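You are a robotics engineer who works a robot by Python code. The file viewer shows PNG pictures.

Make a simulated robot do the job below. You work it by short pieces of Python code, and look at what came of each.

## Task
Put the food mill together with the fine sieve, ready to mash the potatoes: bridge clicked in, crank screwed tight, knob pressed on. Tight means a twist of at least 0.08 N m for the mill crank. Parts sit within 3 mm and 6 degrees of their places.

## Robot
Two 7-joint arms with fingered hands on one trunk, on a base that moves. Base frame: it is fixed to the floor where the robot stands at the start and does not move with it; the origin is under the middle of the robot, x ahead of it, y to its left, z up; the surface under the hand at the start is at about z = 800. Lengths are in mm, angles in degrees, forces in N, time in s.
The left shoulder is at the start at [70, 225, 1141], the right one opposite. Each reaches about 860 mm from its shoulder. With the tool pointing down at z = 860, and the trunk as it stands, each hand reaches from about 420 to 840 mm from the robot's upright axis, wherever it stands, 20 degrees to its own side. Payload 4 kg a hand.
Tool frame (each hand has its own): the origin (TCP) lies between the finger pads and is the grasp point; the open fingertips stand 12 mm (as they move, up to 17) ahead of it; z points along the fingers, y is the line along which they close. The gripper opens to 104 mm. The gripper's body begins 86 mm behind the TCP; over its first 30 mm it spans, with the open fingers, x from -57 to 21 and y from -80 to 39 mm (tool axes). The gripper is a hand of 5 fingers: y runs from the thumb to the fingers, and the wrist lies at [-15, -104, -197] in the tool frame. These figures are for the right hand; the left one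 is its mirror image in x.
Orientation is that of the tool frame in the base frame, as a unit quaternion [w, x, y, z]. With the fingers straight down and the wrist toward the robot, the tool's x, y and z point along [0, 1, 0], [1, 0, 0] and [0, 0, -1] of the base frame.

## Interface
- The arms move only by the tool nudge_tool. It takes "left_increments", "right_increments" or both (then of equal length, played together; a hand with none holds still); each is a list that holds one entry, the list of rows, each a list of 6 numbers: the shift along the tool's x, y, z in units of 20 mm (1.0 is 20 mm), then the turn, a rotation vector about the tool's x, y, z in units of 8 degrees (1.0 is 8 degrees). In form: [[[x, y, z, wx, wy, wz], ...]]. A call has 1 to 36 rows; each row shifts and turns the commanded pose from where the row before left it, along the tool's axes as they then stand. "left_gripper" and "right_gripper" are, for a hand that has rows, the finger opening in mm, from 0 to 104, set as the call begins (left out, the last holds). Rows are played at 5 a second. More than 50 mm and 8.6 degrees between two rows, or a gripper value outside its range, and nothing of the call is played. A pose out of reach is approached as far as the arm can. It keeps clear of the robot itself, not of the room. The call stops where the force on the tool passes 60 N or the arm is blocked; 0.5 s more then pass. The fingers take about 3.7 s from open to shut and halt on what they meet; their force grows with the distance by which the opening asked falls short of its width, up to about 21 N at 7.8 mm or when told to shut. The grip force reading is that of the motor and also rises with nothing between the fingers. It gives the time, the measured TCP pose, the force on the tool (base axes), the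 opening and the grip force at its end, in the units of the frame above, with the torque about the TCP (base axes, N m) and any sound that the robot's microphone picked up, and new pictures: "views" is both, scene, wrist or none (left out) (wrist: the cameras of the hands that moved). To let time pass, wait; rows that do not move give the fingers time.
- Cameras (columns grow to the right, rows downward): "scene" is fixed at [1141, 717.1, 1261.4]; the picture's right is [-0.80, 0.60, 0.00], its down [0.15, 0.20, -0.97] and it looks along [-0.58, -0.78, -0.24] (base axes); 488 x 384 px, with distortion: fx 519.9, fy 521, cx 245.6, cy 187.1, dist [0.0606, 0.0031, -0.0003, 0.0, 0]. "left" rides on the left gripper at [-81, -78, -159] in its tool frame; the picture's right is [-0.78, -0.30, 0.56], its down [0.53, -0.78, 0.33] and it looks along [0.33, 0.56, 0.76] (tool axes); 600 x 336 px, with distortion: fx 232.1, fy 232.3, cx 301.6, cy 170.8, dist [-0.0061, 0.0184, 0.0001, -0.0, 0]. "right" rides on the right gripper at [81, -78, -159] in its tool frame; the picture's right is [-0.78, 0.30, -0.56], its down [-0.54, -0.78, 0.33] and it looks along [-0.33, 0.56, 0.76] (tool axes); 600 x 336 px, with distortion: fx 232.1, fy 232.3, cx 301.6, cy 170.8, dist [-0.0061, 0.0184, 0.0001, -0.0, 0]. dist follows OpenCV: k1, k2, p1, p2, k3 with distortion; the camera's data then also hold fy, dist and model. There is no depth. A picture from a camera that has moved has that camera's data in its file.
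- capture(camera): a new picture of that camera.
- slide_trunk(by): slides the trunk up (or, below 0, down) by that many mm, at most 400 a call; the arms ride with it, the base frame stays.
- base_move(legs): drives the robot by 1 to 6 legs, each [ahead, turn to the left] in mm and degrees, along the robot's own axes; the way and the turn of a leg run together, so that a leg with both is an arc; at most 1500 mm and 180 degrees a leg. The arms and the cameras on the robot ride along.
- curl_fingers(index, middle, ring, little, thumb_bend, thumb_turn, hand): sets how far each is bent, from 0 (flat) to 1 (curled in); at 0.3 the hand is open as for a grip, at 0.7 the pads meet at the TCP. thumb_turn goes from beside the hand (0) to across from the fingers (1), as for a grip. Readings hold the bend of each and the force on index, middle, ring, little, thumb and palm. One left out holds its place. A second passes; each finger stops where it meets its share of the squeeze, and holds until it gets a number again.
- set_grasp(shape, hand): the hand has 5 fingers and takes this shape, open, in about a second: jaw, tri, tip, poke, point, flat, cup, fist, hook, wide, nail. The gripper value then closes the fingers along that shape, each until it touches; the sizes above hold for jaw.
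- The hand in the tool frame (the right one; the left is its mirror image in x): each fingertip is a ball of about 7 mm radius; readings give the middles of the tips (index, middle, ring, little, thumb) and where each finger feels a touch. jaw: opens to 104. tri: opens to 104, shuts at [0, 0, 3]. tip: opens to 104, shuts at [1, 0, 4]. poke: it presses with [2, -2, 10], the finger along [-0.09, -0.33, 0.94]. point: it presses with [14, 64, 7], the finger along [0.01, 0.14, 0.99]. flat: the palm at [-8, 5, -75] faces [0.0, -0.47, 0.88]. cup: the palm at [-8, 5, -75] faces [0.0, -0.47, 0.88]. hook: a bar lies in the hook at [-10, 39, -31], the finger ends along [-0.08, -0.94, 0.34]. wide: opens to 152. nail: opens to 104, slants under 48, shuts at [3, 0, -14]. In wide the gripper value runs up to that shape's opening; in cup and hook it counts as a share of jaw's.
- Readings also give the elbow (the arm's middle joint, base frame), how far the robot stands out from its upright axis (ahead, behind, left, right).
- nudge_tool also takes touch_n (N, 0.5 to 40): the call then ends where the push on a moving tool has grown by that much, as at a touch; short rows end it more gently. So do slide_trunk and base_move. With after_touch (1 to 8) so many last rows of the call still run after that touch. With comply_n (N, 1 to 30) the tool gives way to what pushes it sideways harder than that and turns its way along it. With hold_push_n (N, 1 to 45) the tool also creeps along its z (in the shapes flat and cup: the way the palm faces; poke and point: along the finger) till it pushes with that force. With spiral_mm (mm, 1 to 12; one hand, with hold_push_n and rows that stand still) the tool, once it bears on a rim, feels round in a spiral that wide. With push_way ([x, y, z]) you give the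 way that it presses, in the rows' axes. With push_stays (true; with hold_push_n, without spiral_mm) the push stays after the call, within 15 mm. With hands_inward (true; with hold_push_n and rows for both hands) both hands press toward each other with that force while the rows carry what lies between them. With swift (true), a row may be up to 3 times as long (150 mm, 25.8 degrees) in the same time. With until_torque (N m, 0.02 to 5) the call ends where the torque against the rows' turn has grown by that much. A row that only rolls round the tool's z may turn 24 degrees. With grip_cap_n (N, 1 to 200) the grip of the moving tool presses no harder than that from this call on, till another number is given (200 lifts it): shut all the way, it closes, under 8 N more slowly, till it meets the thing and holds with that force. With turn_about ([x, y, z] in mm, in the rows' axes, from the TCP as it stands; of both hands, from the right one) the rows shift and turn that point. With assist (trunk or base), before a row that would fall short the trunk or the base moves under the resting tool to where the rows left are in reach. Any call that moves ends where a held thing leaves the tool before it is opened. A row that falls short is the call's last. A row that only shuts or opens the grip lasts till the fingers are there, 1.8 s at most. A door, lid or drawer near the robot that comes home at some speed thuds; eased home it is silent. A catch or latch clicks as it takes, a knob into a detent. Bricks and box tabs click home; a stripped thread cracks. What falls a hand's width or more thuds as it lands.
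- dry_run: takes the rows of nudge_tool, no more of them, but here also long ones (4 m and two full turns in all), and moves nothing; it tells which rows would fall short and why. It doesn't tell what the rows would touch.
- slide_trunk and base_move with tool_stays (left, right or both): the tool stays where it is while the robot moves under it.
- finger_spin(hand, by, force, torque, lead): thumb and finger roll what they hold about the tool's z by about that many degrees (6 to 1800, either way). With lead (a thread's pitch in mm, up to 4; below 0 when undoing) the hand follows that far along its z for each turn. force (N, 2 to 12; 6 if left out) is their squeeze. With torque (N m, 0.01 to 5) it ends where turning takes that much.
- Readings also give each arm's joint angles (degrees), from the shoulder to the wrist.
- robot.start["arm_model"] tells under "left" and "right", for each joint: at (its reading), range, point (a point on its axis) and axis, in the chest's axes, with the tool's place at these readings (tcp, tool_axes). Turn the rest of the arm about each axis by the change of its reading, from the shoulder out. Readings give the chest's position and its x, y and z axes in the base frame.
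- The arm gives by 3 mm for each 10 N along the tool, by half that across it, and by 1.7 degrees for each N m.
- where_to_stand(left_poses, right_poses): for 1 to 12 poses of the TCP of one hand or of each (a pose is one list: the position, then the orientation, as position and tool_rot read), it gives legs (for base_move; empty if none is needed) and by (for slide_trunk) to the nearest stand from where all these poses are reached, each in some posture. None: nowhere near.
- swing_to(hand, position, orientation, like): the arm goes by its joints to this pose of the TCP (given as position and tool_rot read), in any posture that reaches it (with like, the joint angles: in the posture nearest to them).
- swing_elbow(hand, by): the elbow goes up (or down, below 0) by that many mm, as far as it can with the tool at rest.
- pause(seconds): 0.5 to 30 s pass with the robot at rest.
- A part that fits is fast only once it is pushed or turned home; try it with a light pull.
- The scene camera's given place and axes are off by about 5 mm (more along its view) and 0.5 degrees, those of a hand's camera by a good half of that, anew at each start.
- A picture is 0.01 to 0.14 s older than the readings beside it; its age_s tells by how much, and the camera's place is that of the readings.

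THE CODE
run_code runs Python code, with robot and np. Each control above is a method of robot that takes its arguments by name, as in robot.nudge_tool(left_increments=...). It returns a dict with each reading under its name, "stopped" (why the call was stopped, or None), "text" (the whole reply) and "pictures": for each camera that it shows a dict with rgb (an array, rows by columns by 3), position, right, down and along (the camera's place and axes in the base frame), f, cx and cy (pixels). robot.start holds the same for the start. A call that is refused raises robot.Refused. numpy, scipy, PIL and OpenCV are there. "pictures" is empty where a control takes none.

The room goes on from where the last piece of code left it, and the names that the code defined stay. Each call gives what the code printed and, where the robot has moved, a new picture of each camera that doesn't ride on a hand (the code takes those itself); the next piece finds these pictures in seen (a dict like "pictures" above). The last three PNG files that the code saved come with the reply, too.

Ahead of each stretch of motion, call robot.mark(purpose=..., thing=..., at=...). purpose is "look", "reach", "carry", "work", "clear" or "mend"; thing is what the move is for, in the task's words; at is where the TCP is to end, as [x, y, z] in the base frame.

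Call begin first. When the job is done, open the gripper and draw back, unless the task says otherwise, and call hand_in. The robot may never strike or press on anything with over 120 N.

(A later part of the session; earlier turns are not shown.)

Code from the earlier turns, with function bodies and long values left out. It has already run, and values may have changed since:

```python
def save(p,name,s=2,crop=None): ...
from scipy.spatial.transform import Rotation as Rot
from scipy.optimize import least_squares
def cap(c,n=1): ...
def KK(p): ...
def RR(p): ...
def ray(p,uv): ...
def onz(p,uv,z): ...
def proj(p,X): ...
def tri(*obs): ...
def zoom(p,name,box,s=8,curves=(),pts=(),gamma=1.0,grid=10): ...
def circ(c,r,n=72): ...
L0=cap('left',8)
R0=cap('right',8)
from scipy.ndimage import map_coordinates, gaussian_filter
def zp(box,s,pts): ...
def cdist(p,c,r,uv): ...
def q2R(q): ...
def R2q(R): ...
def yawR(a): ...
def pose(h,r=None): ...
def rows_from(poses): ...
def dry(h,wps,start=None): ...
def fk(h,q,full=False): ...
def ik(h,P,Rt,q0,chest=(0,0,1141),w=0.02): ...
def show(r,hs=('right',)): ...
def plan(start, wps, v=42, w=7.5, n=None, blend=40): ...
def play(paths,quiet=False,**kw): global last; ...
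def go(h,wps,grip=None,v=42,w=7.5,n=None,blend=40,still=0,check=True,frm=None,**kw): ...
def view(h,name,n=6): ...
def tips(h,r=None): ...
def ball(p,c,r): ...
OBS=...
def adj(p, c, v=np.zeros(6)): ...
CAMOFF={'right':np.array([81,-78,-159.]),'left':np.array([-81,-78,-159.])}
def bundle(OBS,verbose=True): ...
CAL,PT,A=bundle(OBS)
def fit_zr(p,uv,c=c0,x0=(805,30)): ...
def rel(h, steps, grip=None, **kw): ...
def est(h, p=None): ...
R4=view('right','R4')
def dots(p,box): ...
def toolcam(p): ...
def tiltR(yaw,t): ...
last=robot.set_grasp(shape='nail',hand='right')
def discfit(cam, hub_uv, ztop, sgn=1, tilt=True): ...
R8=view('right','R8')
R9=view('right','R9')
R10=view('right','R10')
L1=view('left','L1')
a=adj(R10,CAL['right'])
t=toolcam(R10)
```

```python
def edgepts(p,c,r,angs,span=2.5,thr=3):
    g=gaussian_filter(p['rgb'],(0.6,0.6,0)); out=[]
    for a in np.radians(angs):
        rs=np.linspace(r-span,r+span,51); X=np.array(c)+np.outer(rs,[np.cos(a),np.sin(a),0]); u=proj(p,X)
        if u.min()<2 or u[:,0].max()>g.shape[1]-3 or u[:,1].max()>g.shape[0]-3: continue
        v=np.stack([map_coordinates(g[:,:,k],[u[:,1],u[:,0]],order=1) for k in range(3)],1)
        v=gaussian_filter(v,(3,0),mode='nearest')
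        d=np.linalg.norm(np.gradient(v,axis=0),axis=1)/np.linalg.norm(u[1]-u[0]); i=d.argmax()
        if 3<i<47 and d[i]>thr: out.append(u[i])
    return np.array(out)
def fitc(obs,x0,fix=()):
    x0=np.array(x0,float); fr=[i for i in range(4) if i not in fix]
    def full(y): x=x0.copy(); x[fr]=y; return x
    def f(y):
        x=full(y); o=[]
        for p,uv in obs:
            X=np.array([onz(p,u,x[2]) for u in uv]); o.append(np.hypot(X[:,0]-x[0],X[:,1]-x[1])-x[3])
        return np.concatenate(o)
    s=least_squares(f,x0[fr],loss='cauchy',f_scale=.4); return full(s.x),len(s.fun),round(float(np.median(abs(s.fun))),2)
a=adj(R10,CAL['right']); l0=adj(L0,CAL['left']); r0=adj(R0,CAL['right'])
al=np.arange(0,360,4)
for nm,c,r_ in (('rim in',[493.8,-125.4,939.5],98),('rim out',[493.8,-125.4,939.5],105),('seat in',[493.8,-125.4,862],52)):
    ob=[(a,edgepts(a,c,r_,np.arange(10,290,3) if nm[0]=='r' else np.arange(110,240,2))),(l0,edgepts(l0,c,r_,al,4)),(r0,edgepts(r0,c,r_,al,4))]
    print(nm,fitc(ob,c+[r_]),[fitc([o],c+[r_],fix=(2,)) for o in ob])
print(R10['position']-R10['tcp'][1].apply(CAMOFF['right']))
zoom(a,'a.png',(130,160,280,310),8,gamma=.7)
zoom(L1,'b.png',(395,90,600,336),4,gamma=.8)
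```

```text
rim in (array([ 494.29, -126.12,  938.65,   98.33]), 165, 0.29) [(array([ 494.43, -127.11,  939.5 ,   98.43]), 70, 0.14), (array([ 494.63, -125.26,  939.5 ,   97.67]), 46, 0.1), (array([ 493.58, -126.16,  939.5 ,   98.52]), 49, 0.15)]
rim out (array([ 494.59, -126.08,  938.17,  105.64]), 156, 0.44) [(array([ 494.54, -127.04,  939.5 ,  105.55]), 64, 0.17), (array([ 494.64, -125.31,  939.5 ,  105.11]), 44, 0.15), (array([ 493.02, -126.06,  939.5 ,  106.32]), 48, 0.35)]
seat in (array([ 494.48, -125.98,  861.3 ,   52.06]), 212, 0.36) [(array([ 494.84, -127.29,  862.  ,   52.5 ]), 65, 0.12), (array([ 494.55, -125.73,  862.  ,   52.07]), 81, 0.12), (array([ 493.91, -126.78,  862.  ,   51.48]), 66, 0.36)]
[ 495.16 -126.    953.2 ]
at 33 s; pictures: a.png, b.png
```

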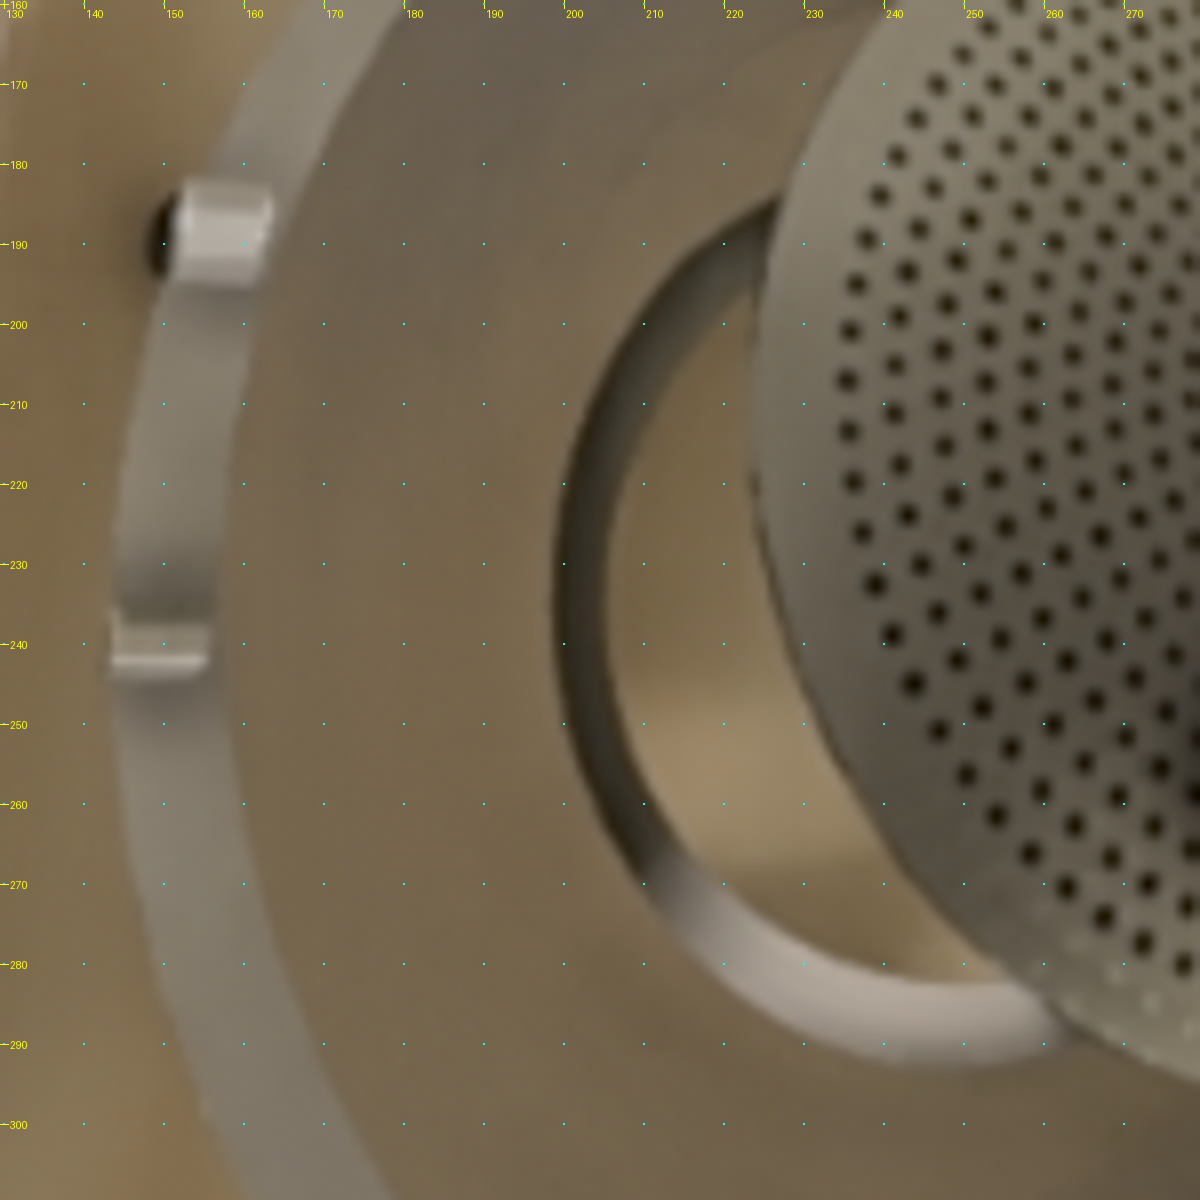

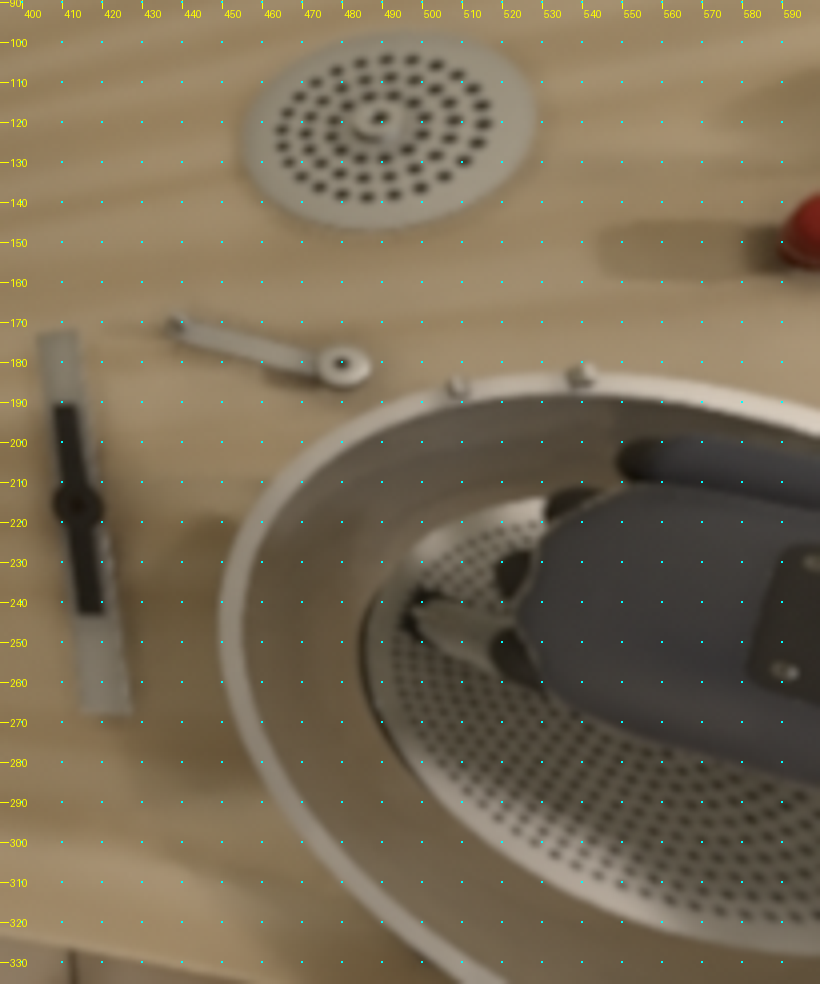

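```python
BC=np.array([494.5,-126.7])
def align(R,n_tool):
    n=R.apply(n_tool/np.linalg.norm(n_tool)); ax=np.cross(n,[0,0,-1.]); return Rot.from_rotvec(ax/max(np.linalg.norm(ax),1e-9)*np.arcsin(np.linalg.norm(ax)))*R
Rg=align(yawR(40),np.array([np.radians(2),np.radians(-2.2),1]))
Pg=np.r_[BC,876]-Rg.apply([2.75,-1.2,-6.85]); print(Pg)
r=go('right',[(Pg,Rg)],frm=est('right',R10),v=24)
r=rel('right',[(0,0,-2)]*9,touch_n=2.5)
R11=view('right','R11'); print(est('right',R11)[0])
a=adj(R11,CAL['right'])
zoom(a,'a.png',(150,60,440,336),4,gamma=.7,curves=[circ([*BC,938.5],98.3)],grid=20)
t=toolcam(R11);d=discfit(t,proj(t,(2.4,-1,-17))[0],-17);print(d); P,R=est('right',R11); print(P+R.apply(d[0][:3]),np.degrees(R.apply([*np.radians(d[0][3:]),1])))
```

```text
[ 497.54 -128.05  869.3 ]
t 34.2 stopped: None
  right pos [ 498.1 -127.8  868.3] yaw/pitch/roll [40.24 -2.04 -1.96] F [0.7, -0.2, 0.0] T [0.0, -0.02, 0.01] w 14.3 gf 8.9 [7.9, 0.1, 0.0, 0.0, 7.7, 0.2]
   tips [[3.8, 14.6, -12.4], [-9.2, -2.5, -57.6], [-24.8, -4.1, -65.8], [-36.6, -6.2, -71.1], [2.6, -17.0, -15.5]] q [36.0, 40.0, -38.8, 119.5, 48.1, -77.2, 12.1]
    right_touch : [[2.6, 8.8, -10.9], None, None, None, [3.8, -10.3, -13.9]]
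    right joints allow a turn about the tool's z of : [60.0, -200.0]
t 35.9 stopped: stopped in row 6 (right hand): the force on the tool changed by as much as was asked; the commanded pose now lies on the row's line, as far along as the tool got
  right pos [ 497.9 -127.5  860.2] yaw/pitch/roll [40.23 -2.   -1.85] F [0.1, 0.6, 0.0] T [-0.03, -0.03, 0.0] w 14.4 gf 9.5 [8.3, 0.0, 0.0, 0.1, 9.1, 0.0]
   tips [[3.8, 14.6, -12.4], [-9.2, -2.5, -57.6], [-24.8, -4.1, -65.8], [-36.6, -6.2, -71.1], [2.6, -17.0, -15.5]] q [35.2, 40.0, -39.1, 119.1, 47.5, -76.2, 11.7]
    right_touch : [[1.8, 8.9, -10.6], None, None, None, [2.6, -10.2, -12.3]]
    right joints allow a turn about the tool's z of : [70.0, -200.0]
    stopped in row 6 (right hand) : the force on the tool changed by as much as was asked; the commanded pose now lies on the row's line, as far along as the tool got
[ 497.94 -128.08  860.71]
(array([ 3.2 , -1.41, -7.06,  1.99, -2.12]), 302, 379)
[ 494.47 -126.53  867.6 ] [ -0.18   0.03 -57.37]
at 36 s; pictures: scene, a.png
```

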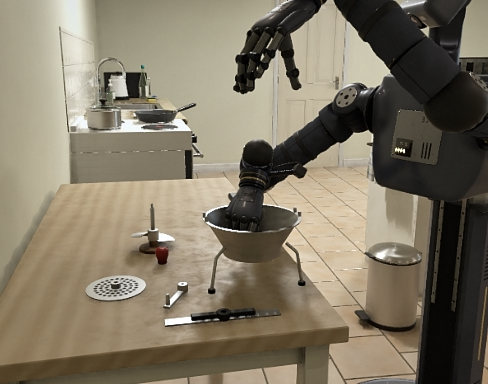

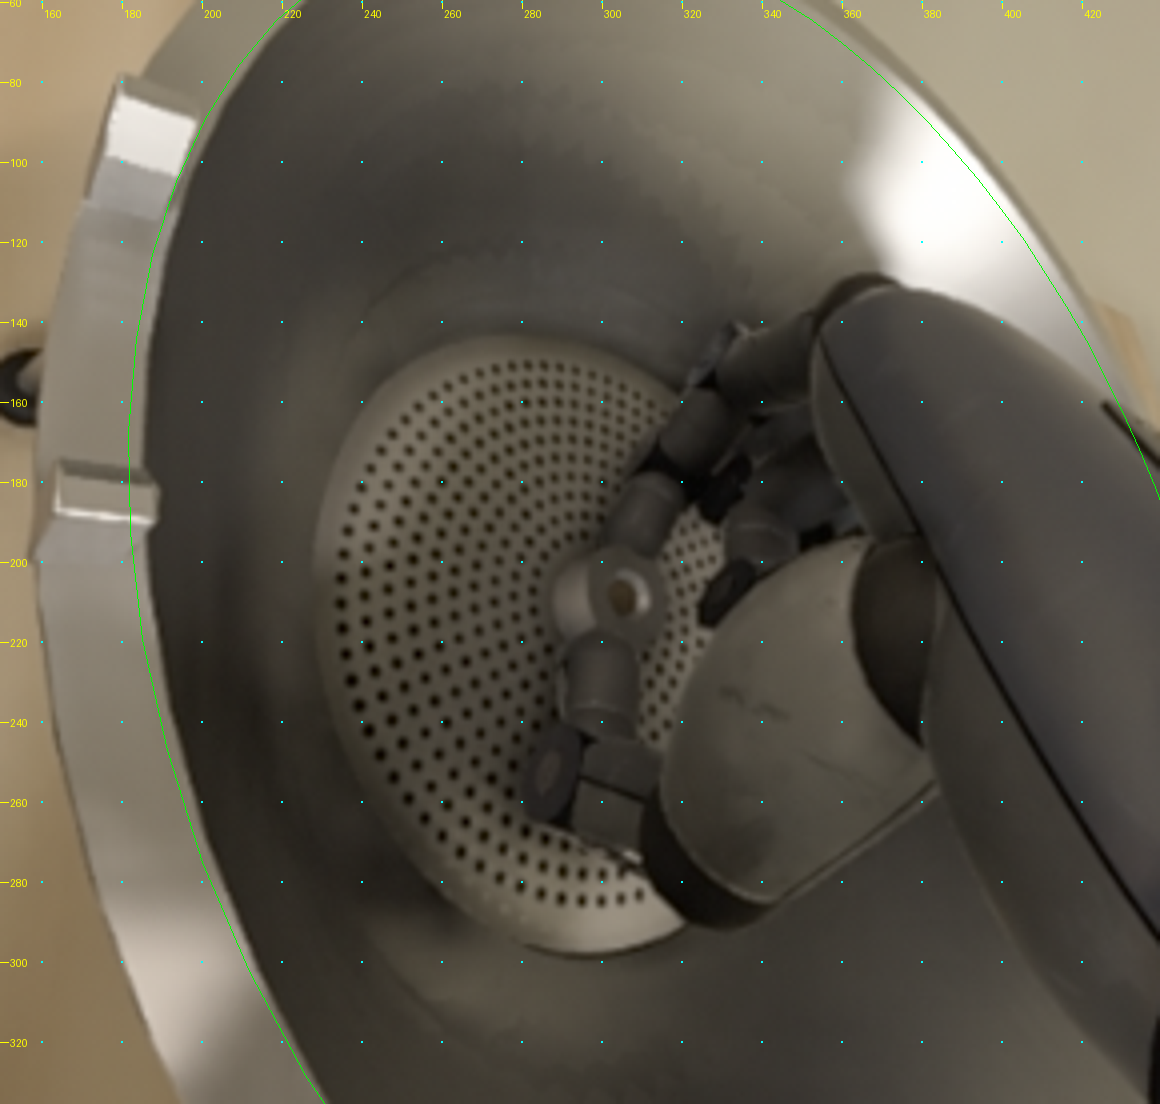

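```python
robot.mark(purpose='clear',thing='fine sieve',at=[500,-135,975])
r=rel('right',[(0,0,0)]*2,grip=30)
r=go('right',[((497,-128,930),yawR(40)),((500,-138,978),yawR(38))],frm=est('right'),v=38)
R12=view('right','R12'); print(est('right',R12)[0])
a=adj(R12,CAL['right'])
zoom(a,'a.png',(120,60,440,336),4,gamma=.7,curves=[circ([*BC,938.5],98.3),circ([*BC,877.6],10),circ([*BC,867.6],60.5)],grid=20)
print(discfit(a,proj(a,(*BC,877.6))[0],877.6,sgn=-1))
for nm,c,r_ in (('rim in',[*BC,938.5],98),('rim out',[*BC,938.5],105.5)):
    ob=[(x,edgepts(x,c,r_,np.arange(10,290,3))) for x in (adj(R10,CAL['right']),adj(R11,CAL['right']),a)]
    print(nm,fitc(ob,c+[r_]),[fitc([o],c+[r_],fix=(2,)) for o in ob])
```

```text
t 37.6 stopped: None
  right pos [ 498.  -127.5  859.9] yaw/pitch/roll [40.23 -2.   -1.85] F [0.5, 1.4, -0.4] T [0.0, -0.03, 0.0] w 28.1 gf 0.1 [0.0, 0.0, 0.1, 0.0, 0.0, 0.0]
   tips [[3.4, 17.8, -15.0], [-8.8, -3.6, -49.8], [-24.9, -6.7, -59.1], [-35.8, -8.3, -64.8], [2.2, -20.4, -16.1]] q [35.2, 40.0, -39.1, 119.0, 47.5, -76.2, 11.7]
    left_mean force : [0.19, 0.05, 0.21]
    right_mean force : [-0.05, 0.28, 0.83]
    right joints allow a turn about the tool's z of : [70.0, -200.0]
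t 39.2 stopped: None
  right pos [ 498.6 -138.6  980.1] yaw/pitch/roll [38.41 -0.41 -0.06] F [-0.1, 1.1, 0.2] T [-0.03, 0.01, 0.01] w 30.6 gf 0.0 [0.1, 0.1, 0.0, 0.0, 0.0, 0.0]
   tips [[2.6, 22.5, -14.2], [-9.4, -5.1, -47.2], [-25.0, -7.1, -56.0], [-35.9, -8.2, -62.1], [3.4, -23.1, -15.6]] q [51.1, 38.4, -33.7, 119.8, 60.8, -92.9, 17.4]
    right joints allow a turn about the tool's z of : [170.0, -190.0]
[ 499.01 -138.47  980.52]
(array([ 495.08, -126.52,  869.3 ,   -0.03,   -0.2 ]), 493, 550)
rim in (array([ 495.48, -127.25,  938.89,   98.96]), 194, 0.35) [(array([ 495.23, -127.37,  938.5 ,   99.2 ]), 72, 0.11), (array([ 496.  , -126.01,  938.5 ,   98.55]), 48, 0.29), (array([ 496.19, -127.37,  938.5 ,   99.42]), 74, 0.17)]
rim out (array([ 495.25, -127.3 ,  939.46,  105.99]), 192, 0.37) [(array([ 495.35, -127.51,  938.5 ,  106.48]), 65, 0.1), (array([ 494.15, -125.64,  938.5 ,  104.39]), 56, 0.56), (array([ 496.43, -127.35,  938.5 ,  106.88]), 71, 0.18)]
at 39 s; pictures: scene, a.png
```

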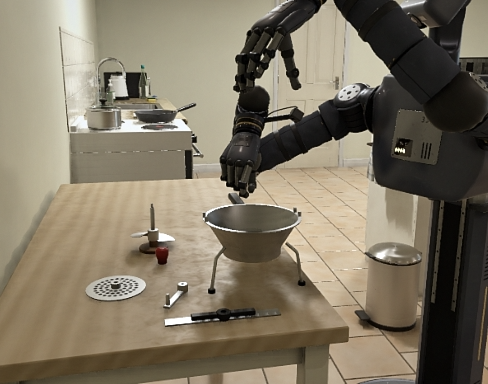

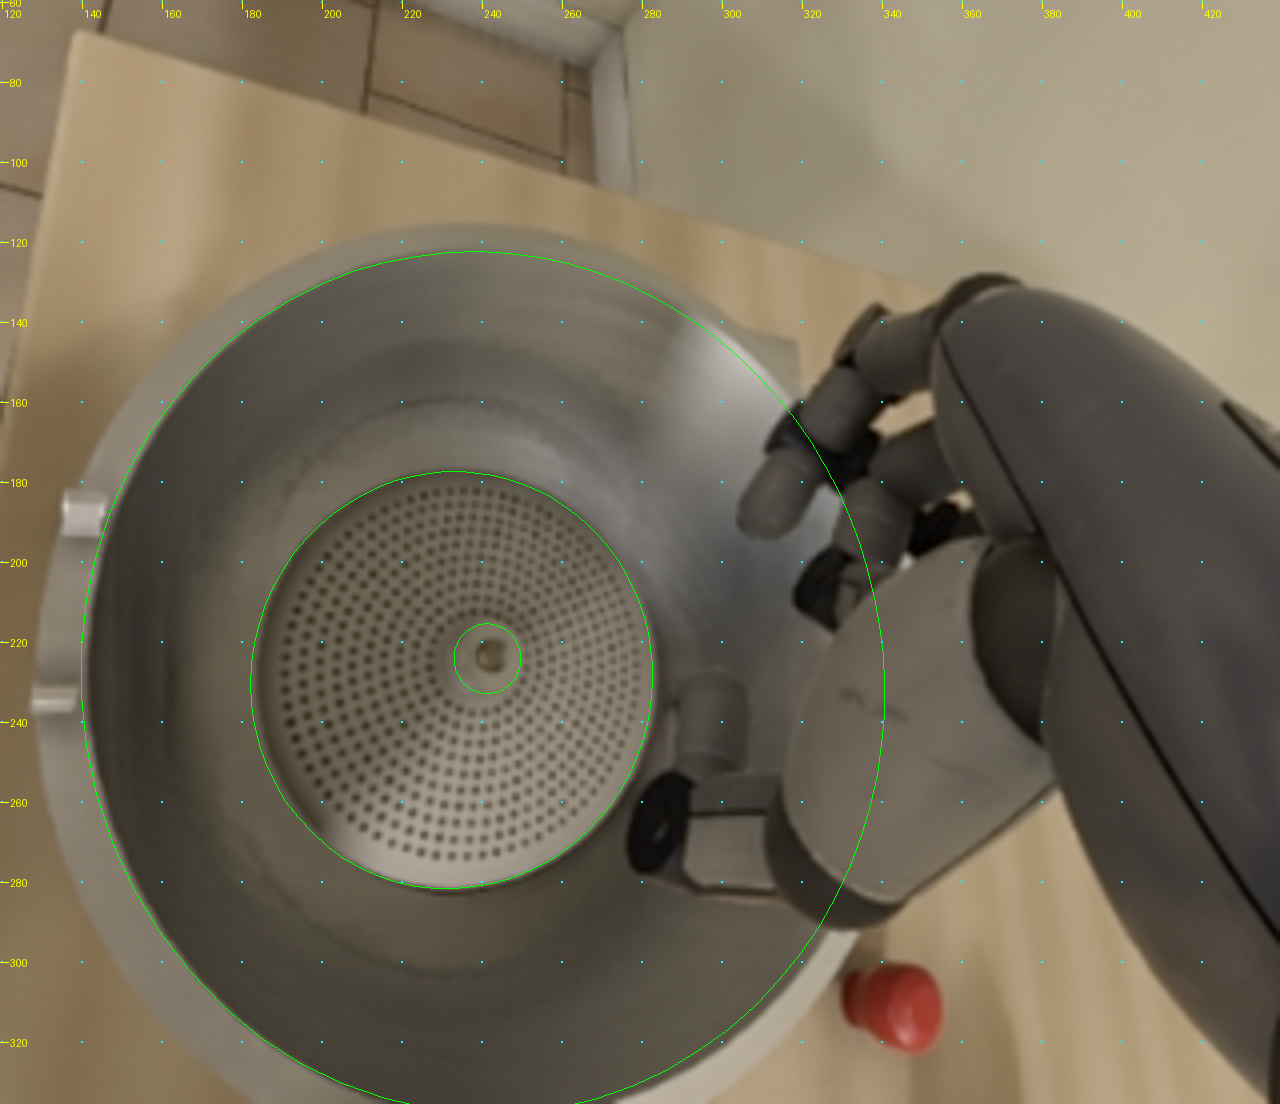

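```python
BC=np.array([495.0,-126.7])
robot.mark(purpose='reach',thing='mill rotor (blade with shaft)',at=[584,-413,888])
last=robot.set_grasp(shape='tri',hand='right')
r=go('right',[((570,-370,975),yawR(27)),((584,-413.5,935),yawR(25))],frm=est('right'),grip=40)
R13=view('right','R13'); print(est('right',R13)[0],last['right_elbow'])
a=adj(R13,CAL['right'])
zoom(a,'a.png',(200,150,360,310),7,gamma=.8,curves=[circ([584.3,-413.2,850.5],13)],pts=[(584.3,-413.2,918.5),(584.3,-413.2,850.5)])
zoom(a,'b.png',(0,0,300,300),4,gamma=.8,grid=20)
zoom(R4,'c.png',(235,55,345,155),9,gamma=.8)
```

```text
t 43.1 stopped: None
  right pos [ 580.3 -414.6  931.9] yaw/pitch/roll [24.75  0.29 -0.19] F [-0.5, 0.4, 0.9] T [0.02, 0.01, 0.01] w 39.9 gf 0.0 [0.0, 0.1, 0.1, 0.0, 0.0, 0.0]
   tips [[8.8, 26.8, 4.1], [-8.3, 27.4, 4.2], [-25.2, -6.6, -54.9], [-35.9, -8.2, -62.1], [-0.2, -28.2, 2.6]] q [40.7, 57.2, -18.7, 87.8, 71.8, -77.8, -15.0]
    right joints allow a turn about the tool's z of : [200.0, -80.0]
[ 579.72 -415.5   932.64] [208.8, -498.4, 1014.6]
at 43 s; pictures: scene, a.png, b.png, c.png
```

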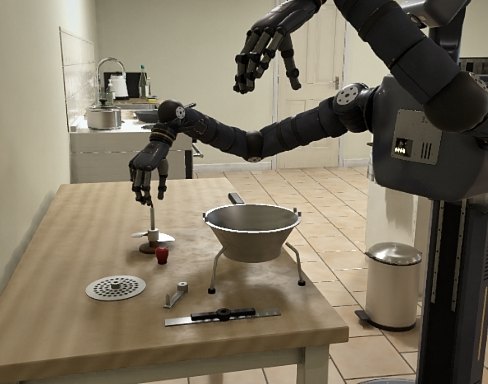

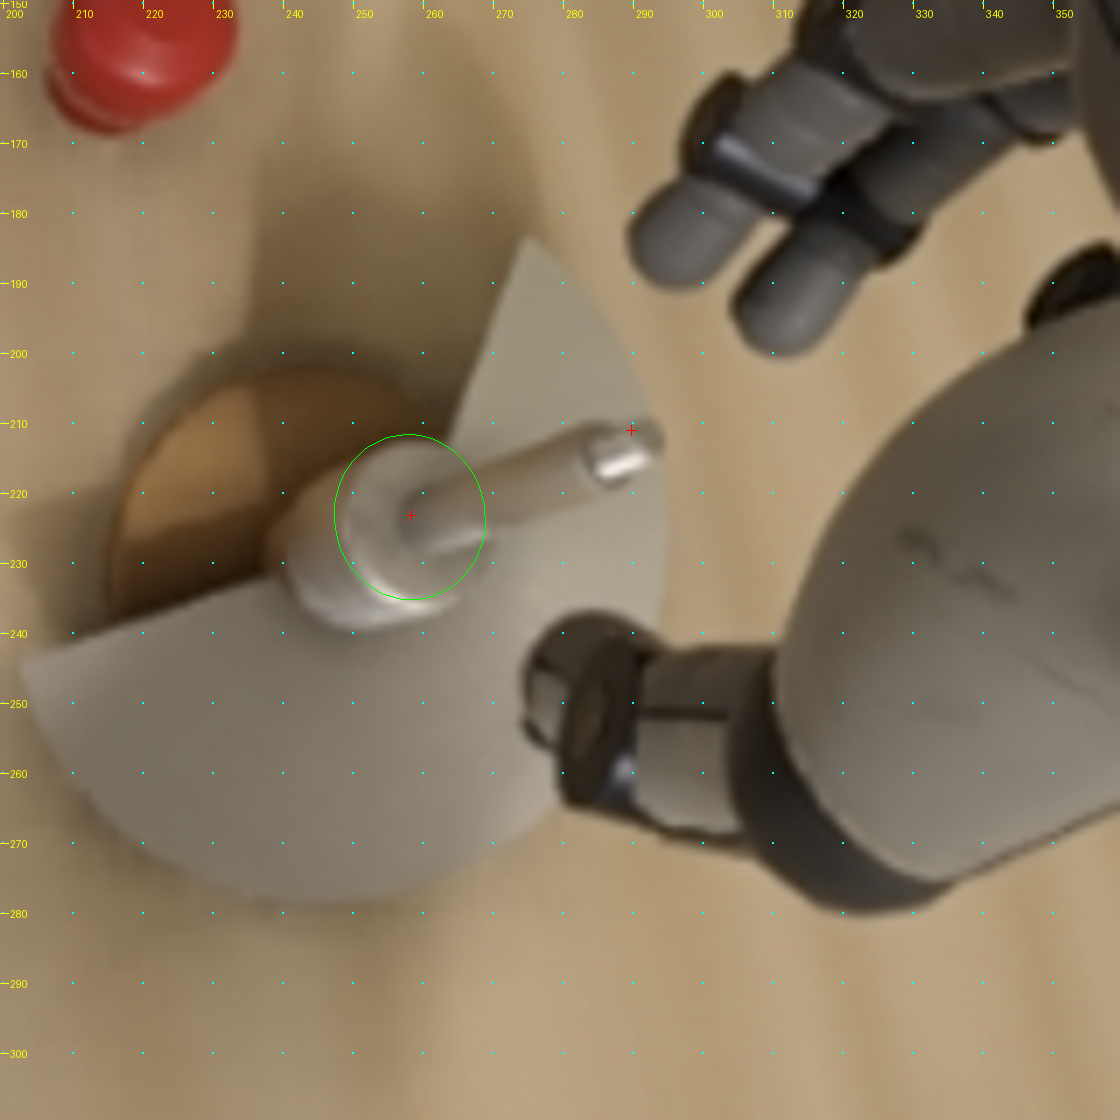

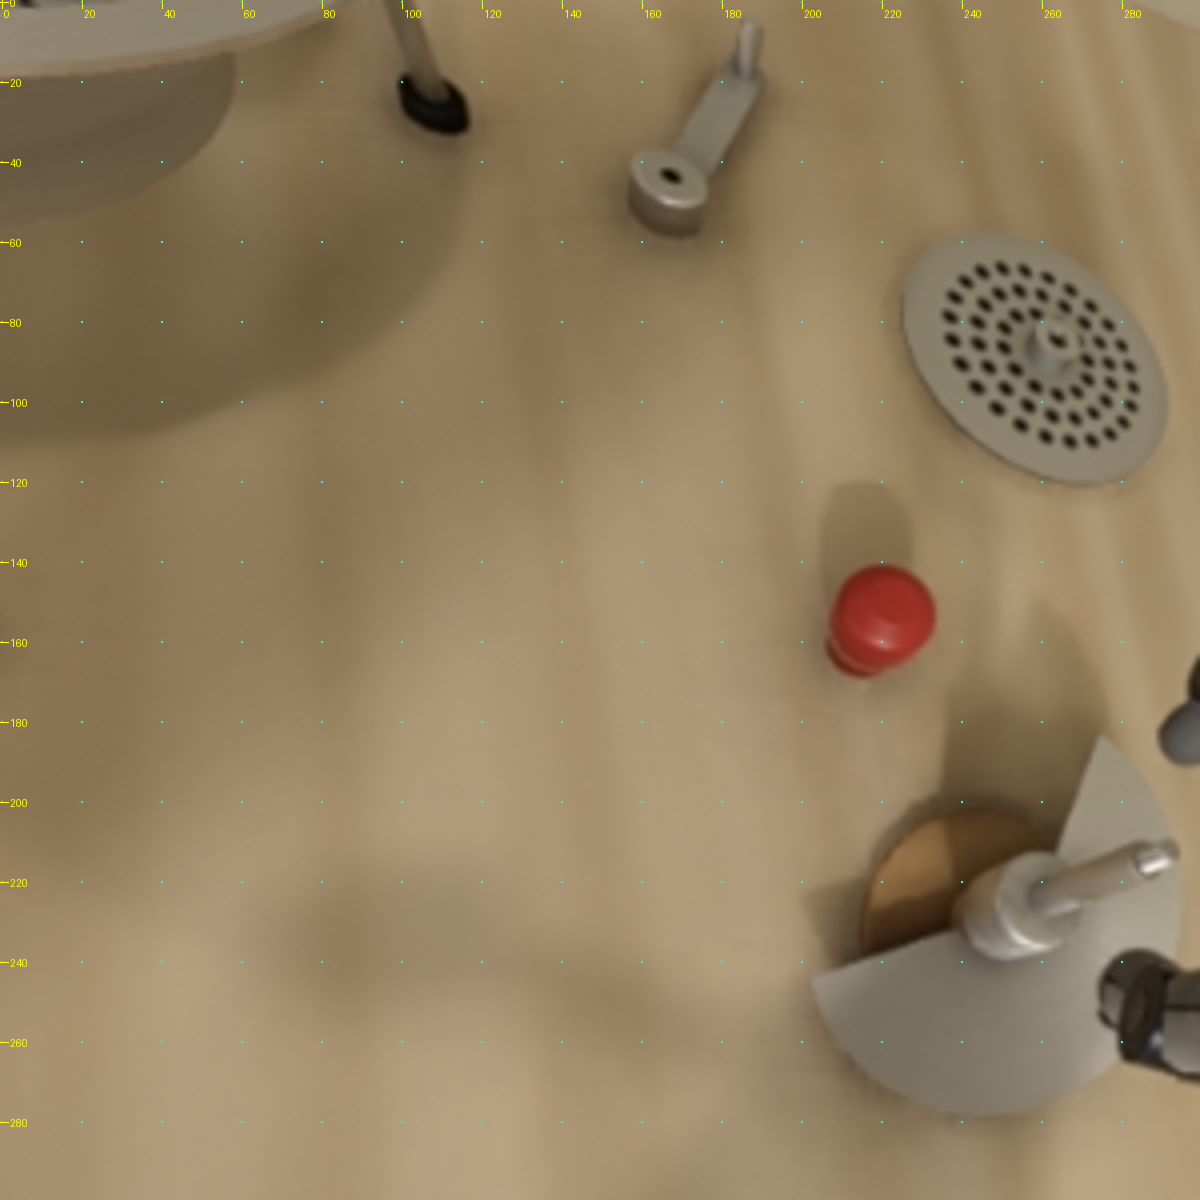

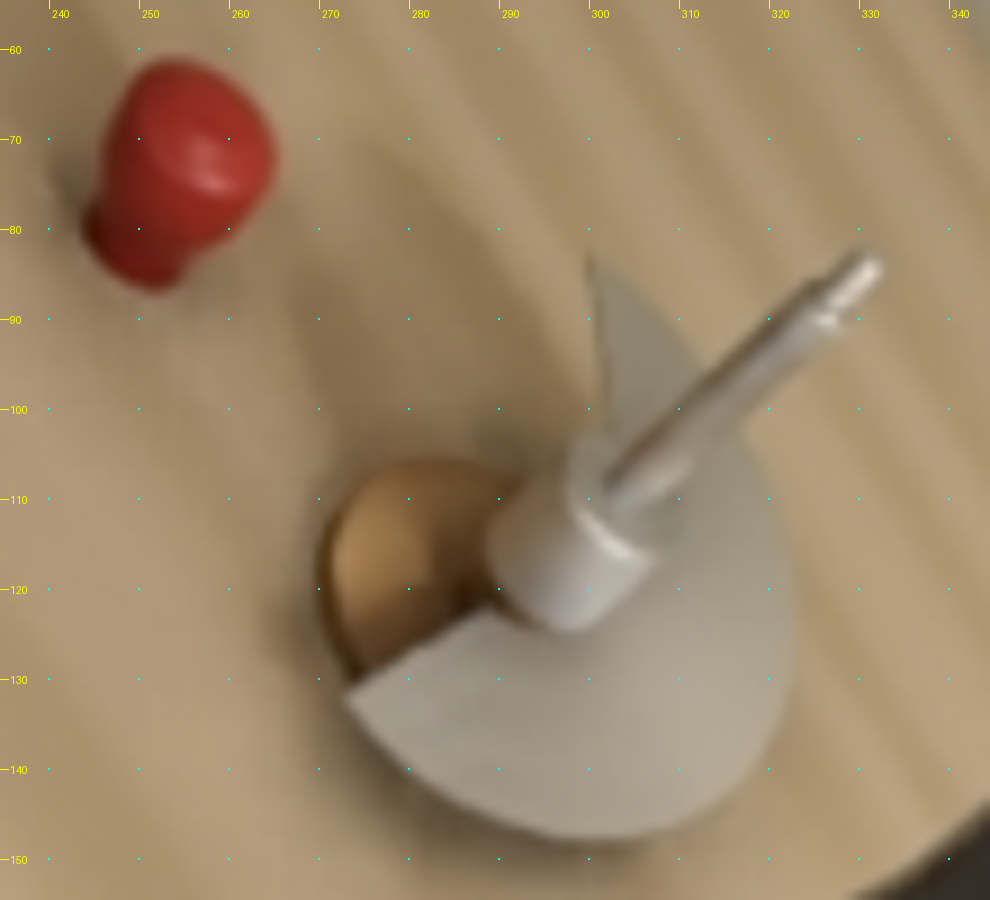

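```python
OBS['rotortop']+=[(R4,(331.2,83.5)),(R13,(290.8,212.8))]
OBS['rotorhub']+=[(R4,(303.6,109.5)),(R13,(259.3,224.3))]
OBS['bladetip1']+=[(R4,(272.7,132.2)),(R13,(202,244.8))]
OBS['bladetip2']+=[(R4,(300.1,82.7)),(R13,(274.6,182.7))]
OBS['crankhub']+=[(R13,(167.2,43.4))]
OBS['crankpin']+=[(R13,(187.6,5.5))]
OBS['coarse']+=[(R13,(264.1,84.1))]
OBS['knob']+=[(R4,(257,69)),(R13,(222,151.3))]
CAL0=CAL
CAL,PT,A=bundle(OBS)
```

```text
scene [-0.52 -0.77 -2.68 -0.43 -0.26  0.22]
left [ 2.27 -0.58 -0.08 -0.   -0.21  0.02]
right [ 1.4   0.56 -0.28 -0.15  0.06 -0.24]
S0 [ 0.  0.  0. -0.  0. -0.]
L0 [-0.02 -0.31 -0.14 -0.03  0.01 -0.01]
R0 [-0.32  0.73  0.31  0.05  0.01  0.07]
R13 [ 0.33  0.74 -0.17  0.04 -0.01  0.  ]
R1 [-0.06 -0.19  0.02 -0.    0.    0.  ]
R4 [ 0.03 -1.   -0.05 -0.04 -0.01 -0.08]
coarse [ 754.96 -249.67  814.54] +- [1.78 1.2  2.04] [[-0.1, -0.1], [-0.1, 0.1], [0.1, 0.3], [-0.0, -0.1]]
crankhub [ 649.81 -156.92  816.18] +- [1.56 1.2  2.02] [[0.1, -0.1], [-0.1, 0.3], [0.1, 0.0], [0.2, 0.0]]
crankpin [ 708.28 -111.54  826.72] +- [1.66 1.3  2.02] [[0.1, 0.3], [0.4, -0.4], [-0.2, -0.2], [0.0, -0.0]]
bra [739.96 -66.61 803.07] +- [1.75 1.37 2.09] [[0.1, 0.0], [-0.0, 0.0], [0.1, -0.0]]
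brb [749.93 -46.1  802.93] +- [1.76 1.4  2.08] [[-0.0, -0.0], [0.0, 0.1], [0.1, -0.0]]
brc [553.46  42.73 802.59] +- [1.7  1.56 2.27] [[0.4, -0.0], [0.1, -0.4]]
brd [544.    20.7  802.17] +- [1.65 1.51 2.28] [[-0.1, 0.0], [-0.0, 0.1]]
brhole [646.9  -12.33 812.54] +- [1.68 1.47 2.12] [[-0.2, -0.0], [-0.0, 0.2]]
knob [ 609.92 -319.95  834.19] +- [1.63 0.96 2.1 ] [[0.1, 0.4], [0.3, -0.0], [-0.4, -0.2], [0.8, -0.3], [-0.2, 0.4]]
rotortop [ 584.28 -413.9   919.36] +- [1.6  0.94 1.95] [[0.5, -0.5], [0.4, -0.6], [0.0, 0.2], [-0.3, 0.2], [0.1, -0.1]]
rotorhub [ 585.07 -413.8   851.24] +- [1.63 0.99 2.1 ] [[0.0, -0.1], [-0.1, -0.2], [0.0, 0.1], [0.0, 0.0], [0.0, -0.0]]
bladetip1 [ 534.29 -394.16  818.63] +- [1.54 0.99 2.18] [[-0.0, 0.2], [-0.4, 0.2], [0.7, 0.1], [-0.0, 0.2], [-0.1, -0.3]]
bladetip2 [ 634.57 -387.69  849.5 ] +- [1.88 0.98 2.23] [[0.1, -0.1], [-0.1, -0.1], [0.1, 0.0], [-0.1, 0.0]]
lug1 [ 593.66 -153.95  948.77] +- [1.43 1.12 1.89] [[-0.7, -0.0], [0.0, -0.2], [-0.6, 0.2]]
lug2 [ 580.53 -182.35  948.66] +- [1.4  1.1  1.89] [[-0.3, -0.0], [0.0, 0.1], [-0.1, 0.0]]
fine [ 371.32 -436.83  814.51] +- [1.57 1.44 3.41] [[0.0, 0.1], [-0.0, -0.0]]
at 43 s; pictures: none, as the robot has not moved
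```

```python
CAL['right']=CAL0['right']
r=go('right',[((584.2,-414.2,888),yawR(25))],frm=est('right',R13),grip=26,n=4)
R14=view('right','R14'); print(est('right',R14)[0])
t=toolcam(R14)
zoom(t,'a.png',(220,150,370,300),7,gamma=.8,curves=[np.array([(0,0,-31),(0,0,37)]),circ([0,0,37],13)],pts=[(0,0,-31),(0,0,37)])
```

```text
t 44.4 stopped: None
  right pos [ 585.3 -412.6  887.5] yaw/pitch/roll [24.75 -0.25  0.03] F [0.1, 0.6, 0.6] T [-0.03, 0.02, -0.01] w 25.0 gf 0.1 [0.0, 0.0, 0.0, 0.0, 0.0, 0.0]
   tips [[9.1, 19.7, 4.1], [-8.9, 20.0, 3.7], [-25.2, -6.6, -54.9], [-35.9, -8.2, -62.1], [0.0, -20.0, 3.4]] q [36.1, 55.6, -19.0, 86.1, 70.6, -72.3, -17.0]
    right joints allow a turn about the tool's z of : [100.0, -90.0]
[ 585.33 -413.02  887.96]
at 44 s; pictures: scene, a.png
```

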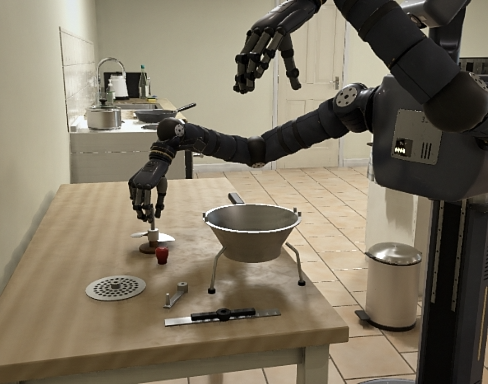

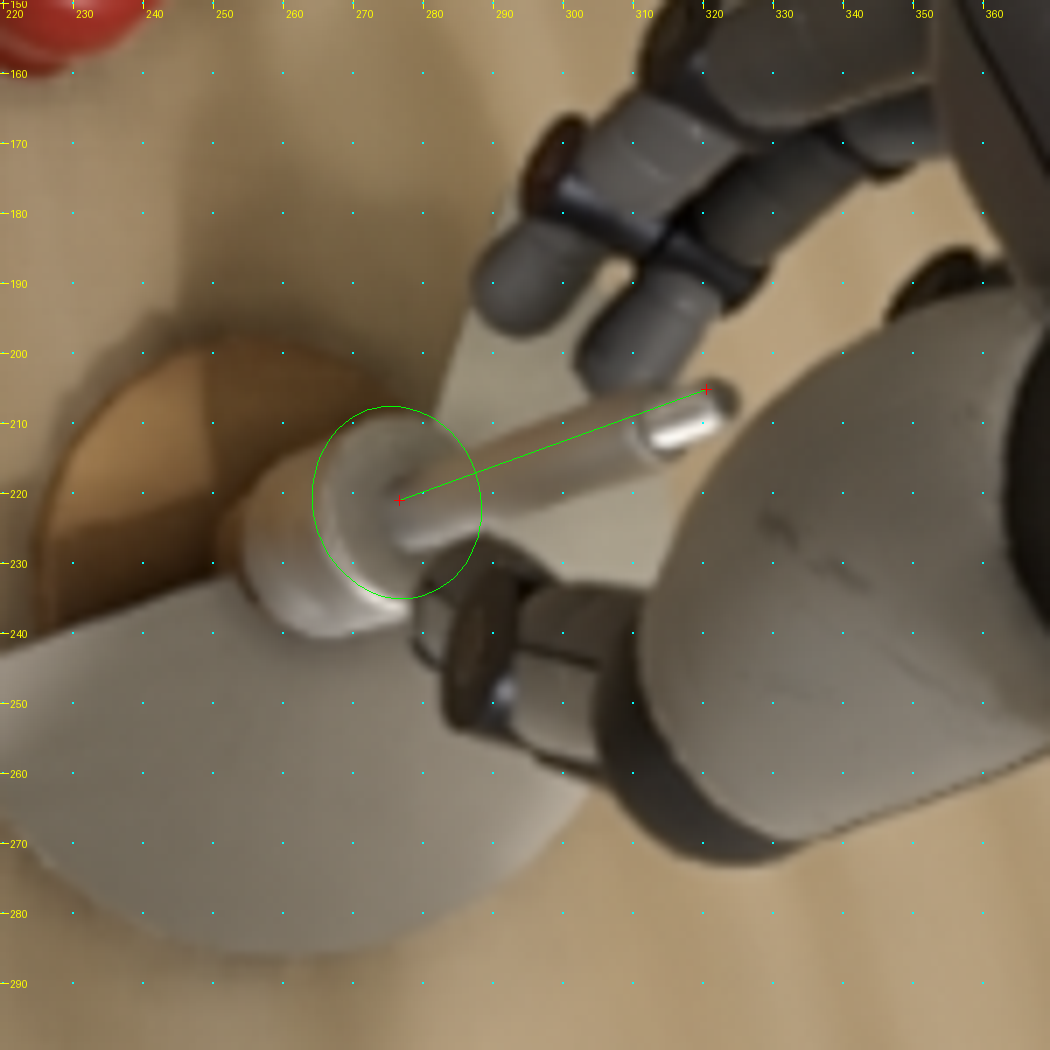

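```python
print(onz(t,(321.7,207),-31),onz(t,(277,222.3),37))
r=rel('right',[(-0.5,-1.2,0),(0,0,0),(0,0,0)],grip=0,grip_cap_n=8)
robot.mark(purpose='carry',thing='mill rotor (blade with shaft)',at=[495,-127,945])
r=rel('right',[(0,0,4),(0,0,8),(0,0,12),(0,0,14),(0,0,10)])
R15=view('right','R15'); S2=view('scene','S2'); print(est('right',R15)[0])
t=toolcam(R15)
zoom(t,'a.png',(200,150,350,300),7,gamma=.8,curves=[np.array([(0,0,-31),(0,0,37)]),circ([0,0,37],13)],pts=[(0,0,-31),(0,0,37)])
zoom(S2,'b.png',(115,160,195,265),10)
```

```text
[ -1.55  -0.76 -31.  ] [-0.88 -0.92 37.  ]
t 45.5 stopped: None
  right pos [ 585.5 -413.6  889.2] yaw/pitch/roll [24.75 -0.25  0.03] F [-0.5, -0.7, 0.8] T [-0.03, 0.0, -0.03] w 0.1 gf 1.8 [0.8, 1.1, 0.1, 0.0, 1.8, 0.0]
   tips [[8.7, 9.8, 4.5], [-8.7, 8.3, 5.1], [-25.2, -6.6, -54.9], [-36.3, -7.7, -61.0], [0.3, -9.4, 4.2]] q [36.3, 55.6, -18.9, 85.9, 70.8, -72.4, -17.2]
    left_mean force : [0.0, 0.02, -0.4]
    right_mean force : [-0.45, -0.18, 0.6]
    right_touch : [[3.9, 5.1, 4.0], [-3.9, 4.8, 5.0], None, None, [0.0, -2.4, 4.0]]
    right joints allow a turn about the tool's z of : [100.0, -90.0]
t 47.0 stopped: None
  right pos [ 585.3 -413.   935.1] yaw/pitch/roll [24.75 -0.25  0.03] F [-0.6, -0.1, -1.6] T [-0.01, 0.05, 0.01] w 0.1 gf 8.1 [5.0, 5.6, 0.0, 0.0, 7.1, 0.0]
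   tips [[10.4, 9.9, 4.2], [-9.4, 6.0, 3.8], [-24.8, -5.7, -64.5], [-36.7, -5.9, -69.9], [1.0, -4.8, 2.3]] q [41.6, 56.5, -18.8, 87.1, 71.8, -78.1, -15.1]
    right_touch : [[4.8, 7.7, 3.7], [-4.3, 4.9, 3.5], None, None, [0.8, 0.2, 2.7]]
    right joints allow a turn about the tool's z of : [190.0, -80.0]
[ 584.78 -413.97  936.11]
at 47 s; pictures: scene, a.png, b.png
```

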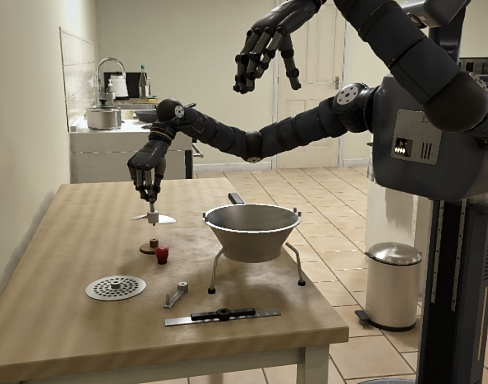

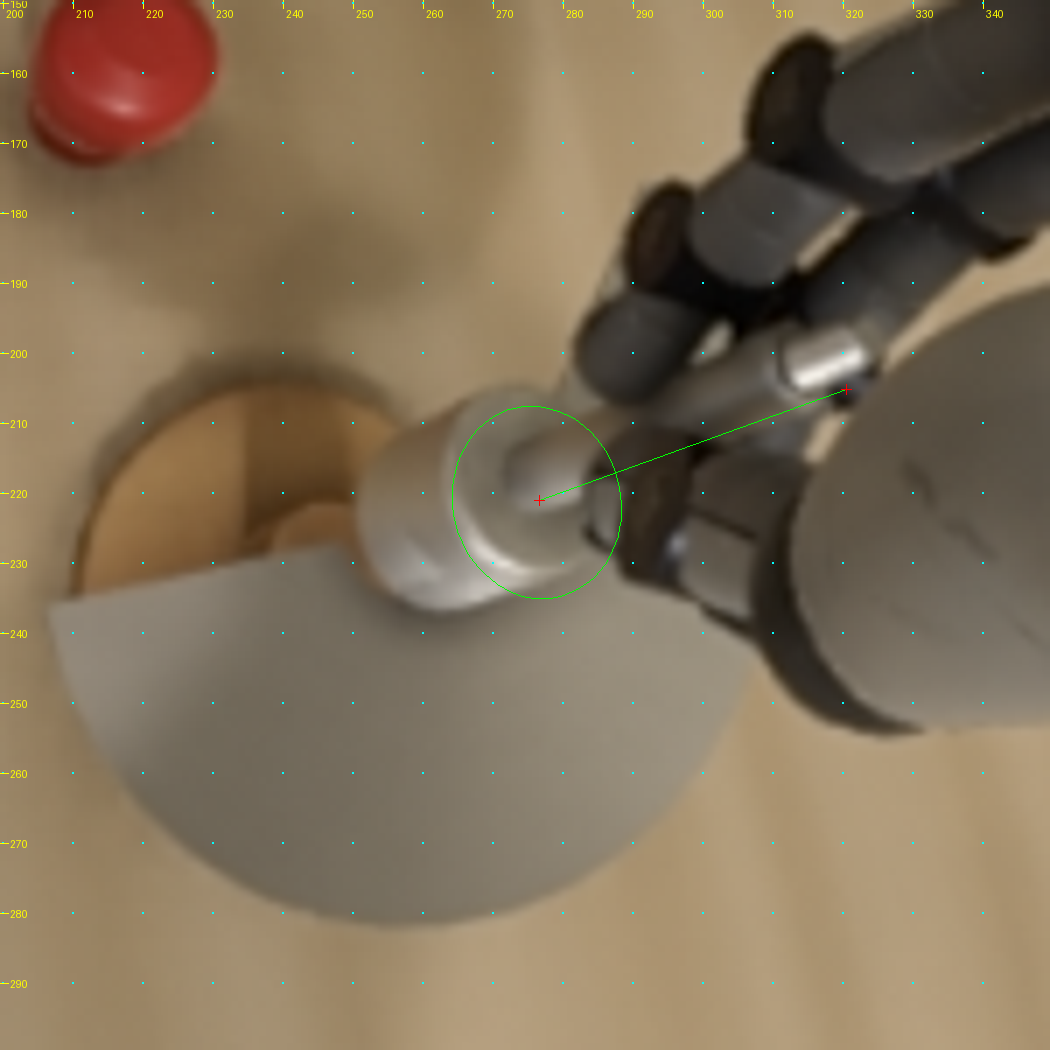

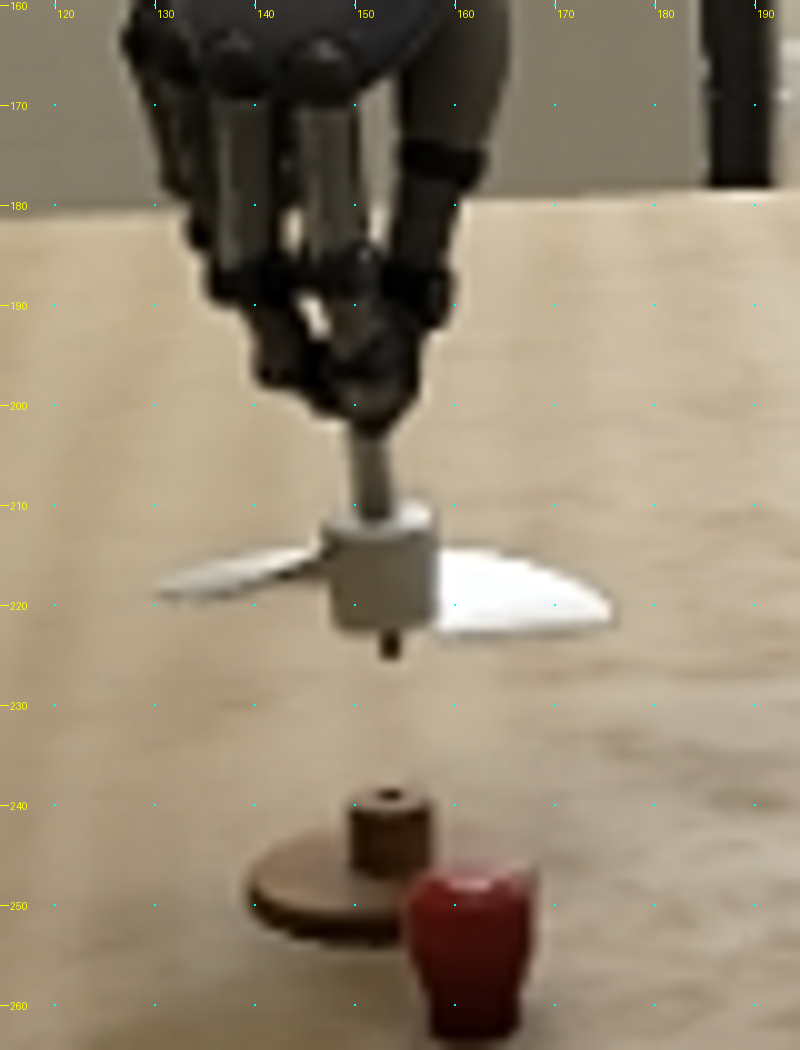

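```python
r=go('right',[((578,-392,1030),yawR(26)),((500,-140,1040),yawR(39)),((495,-128,1005),yawR(40)),((495,-128,968),yawR(40))],frm=est('right',R15),v=34,blend=30)
R16=view('right','R16'); S3=view('scene','S3'); L2=view('left','L2'); print(est('right',R16)[0])
t=toolcam(R16)
zoom(t,'a.png',(190,150,350,310),7,gamma=.7,curves=[np.array([(0,0,-31),(0,0,37)])],pts=[(0,0,-31),(0,0,37)])
zoom(S3,'b.png',(200,160,305,245),10)
zoom(L2,'c.png',(440,170,600,336),6,gamma=.7)
```

```text
t 50.5 stopped: None
  right pos [ 496.4 -126.6  968.2] yaw/pitch/roll [40.2  -0.01  0.26] F [0.4, -0.1, -1.9] T [0.04, 0.0, 0.0] w 0.1 gf 7.9 [5.1, 5.7, 0.0, 0.1, 6.9, 0.0]
   tips [[10.4, 9.9, 4.2], [-9.6, 3.5, 4.3], [-25.1, -5.0, -65.4], [-36.5, -4.9, -71.1], [1.0, -4.8, 2.3]] q [50.8, 38.3, -35.9, 119.5, 61.0, -91.0, 16.8]
    right_touch : [[4.9, 8.4, 4.3], [-3.8, 6.2, 1.7], None, None, [0.8, 1.4, 2.2]]
    right joints allow a turn about the tool's z of : [170.0, -190.0]
[ 496.36 -128.08  968.52]
at 51 s; pictures: scene, a.png, b.png, c.png
```

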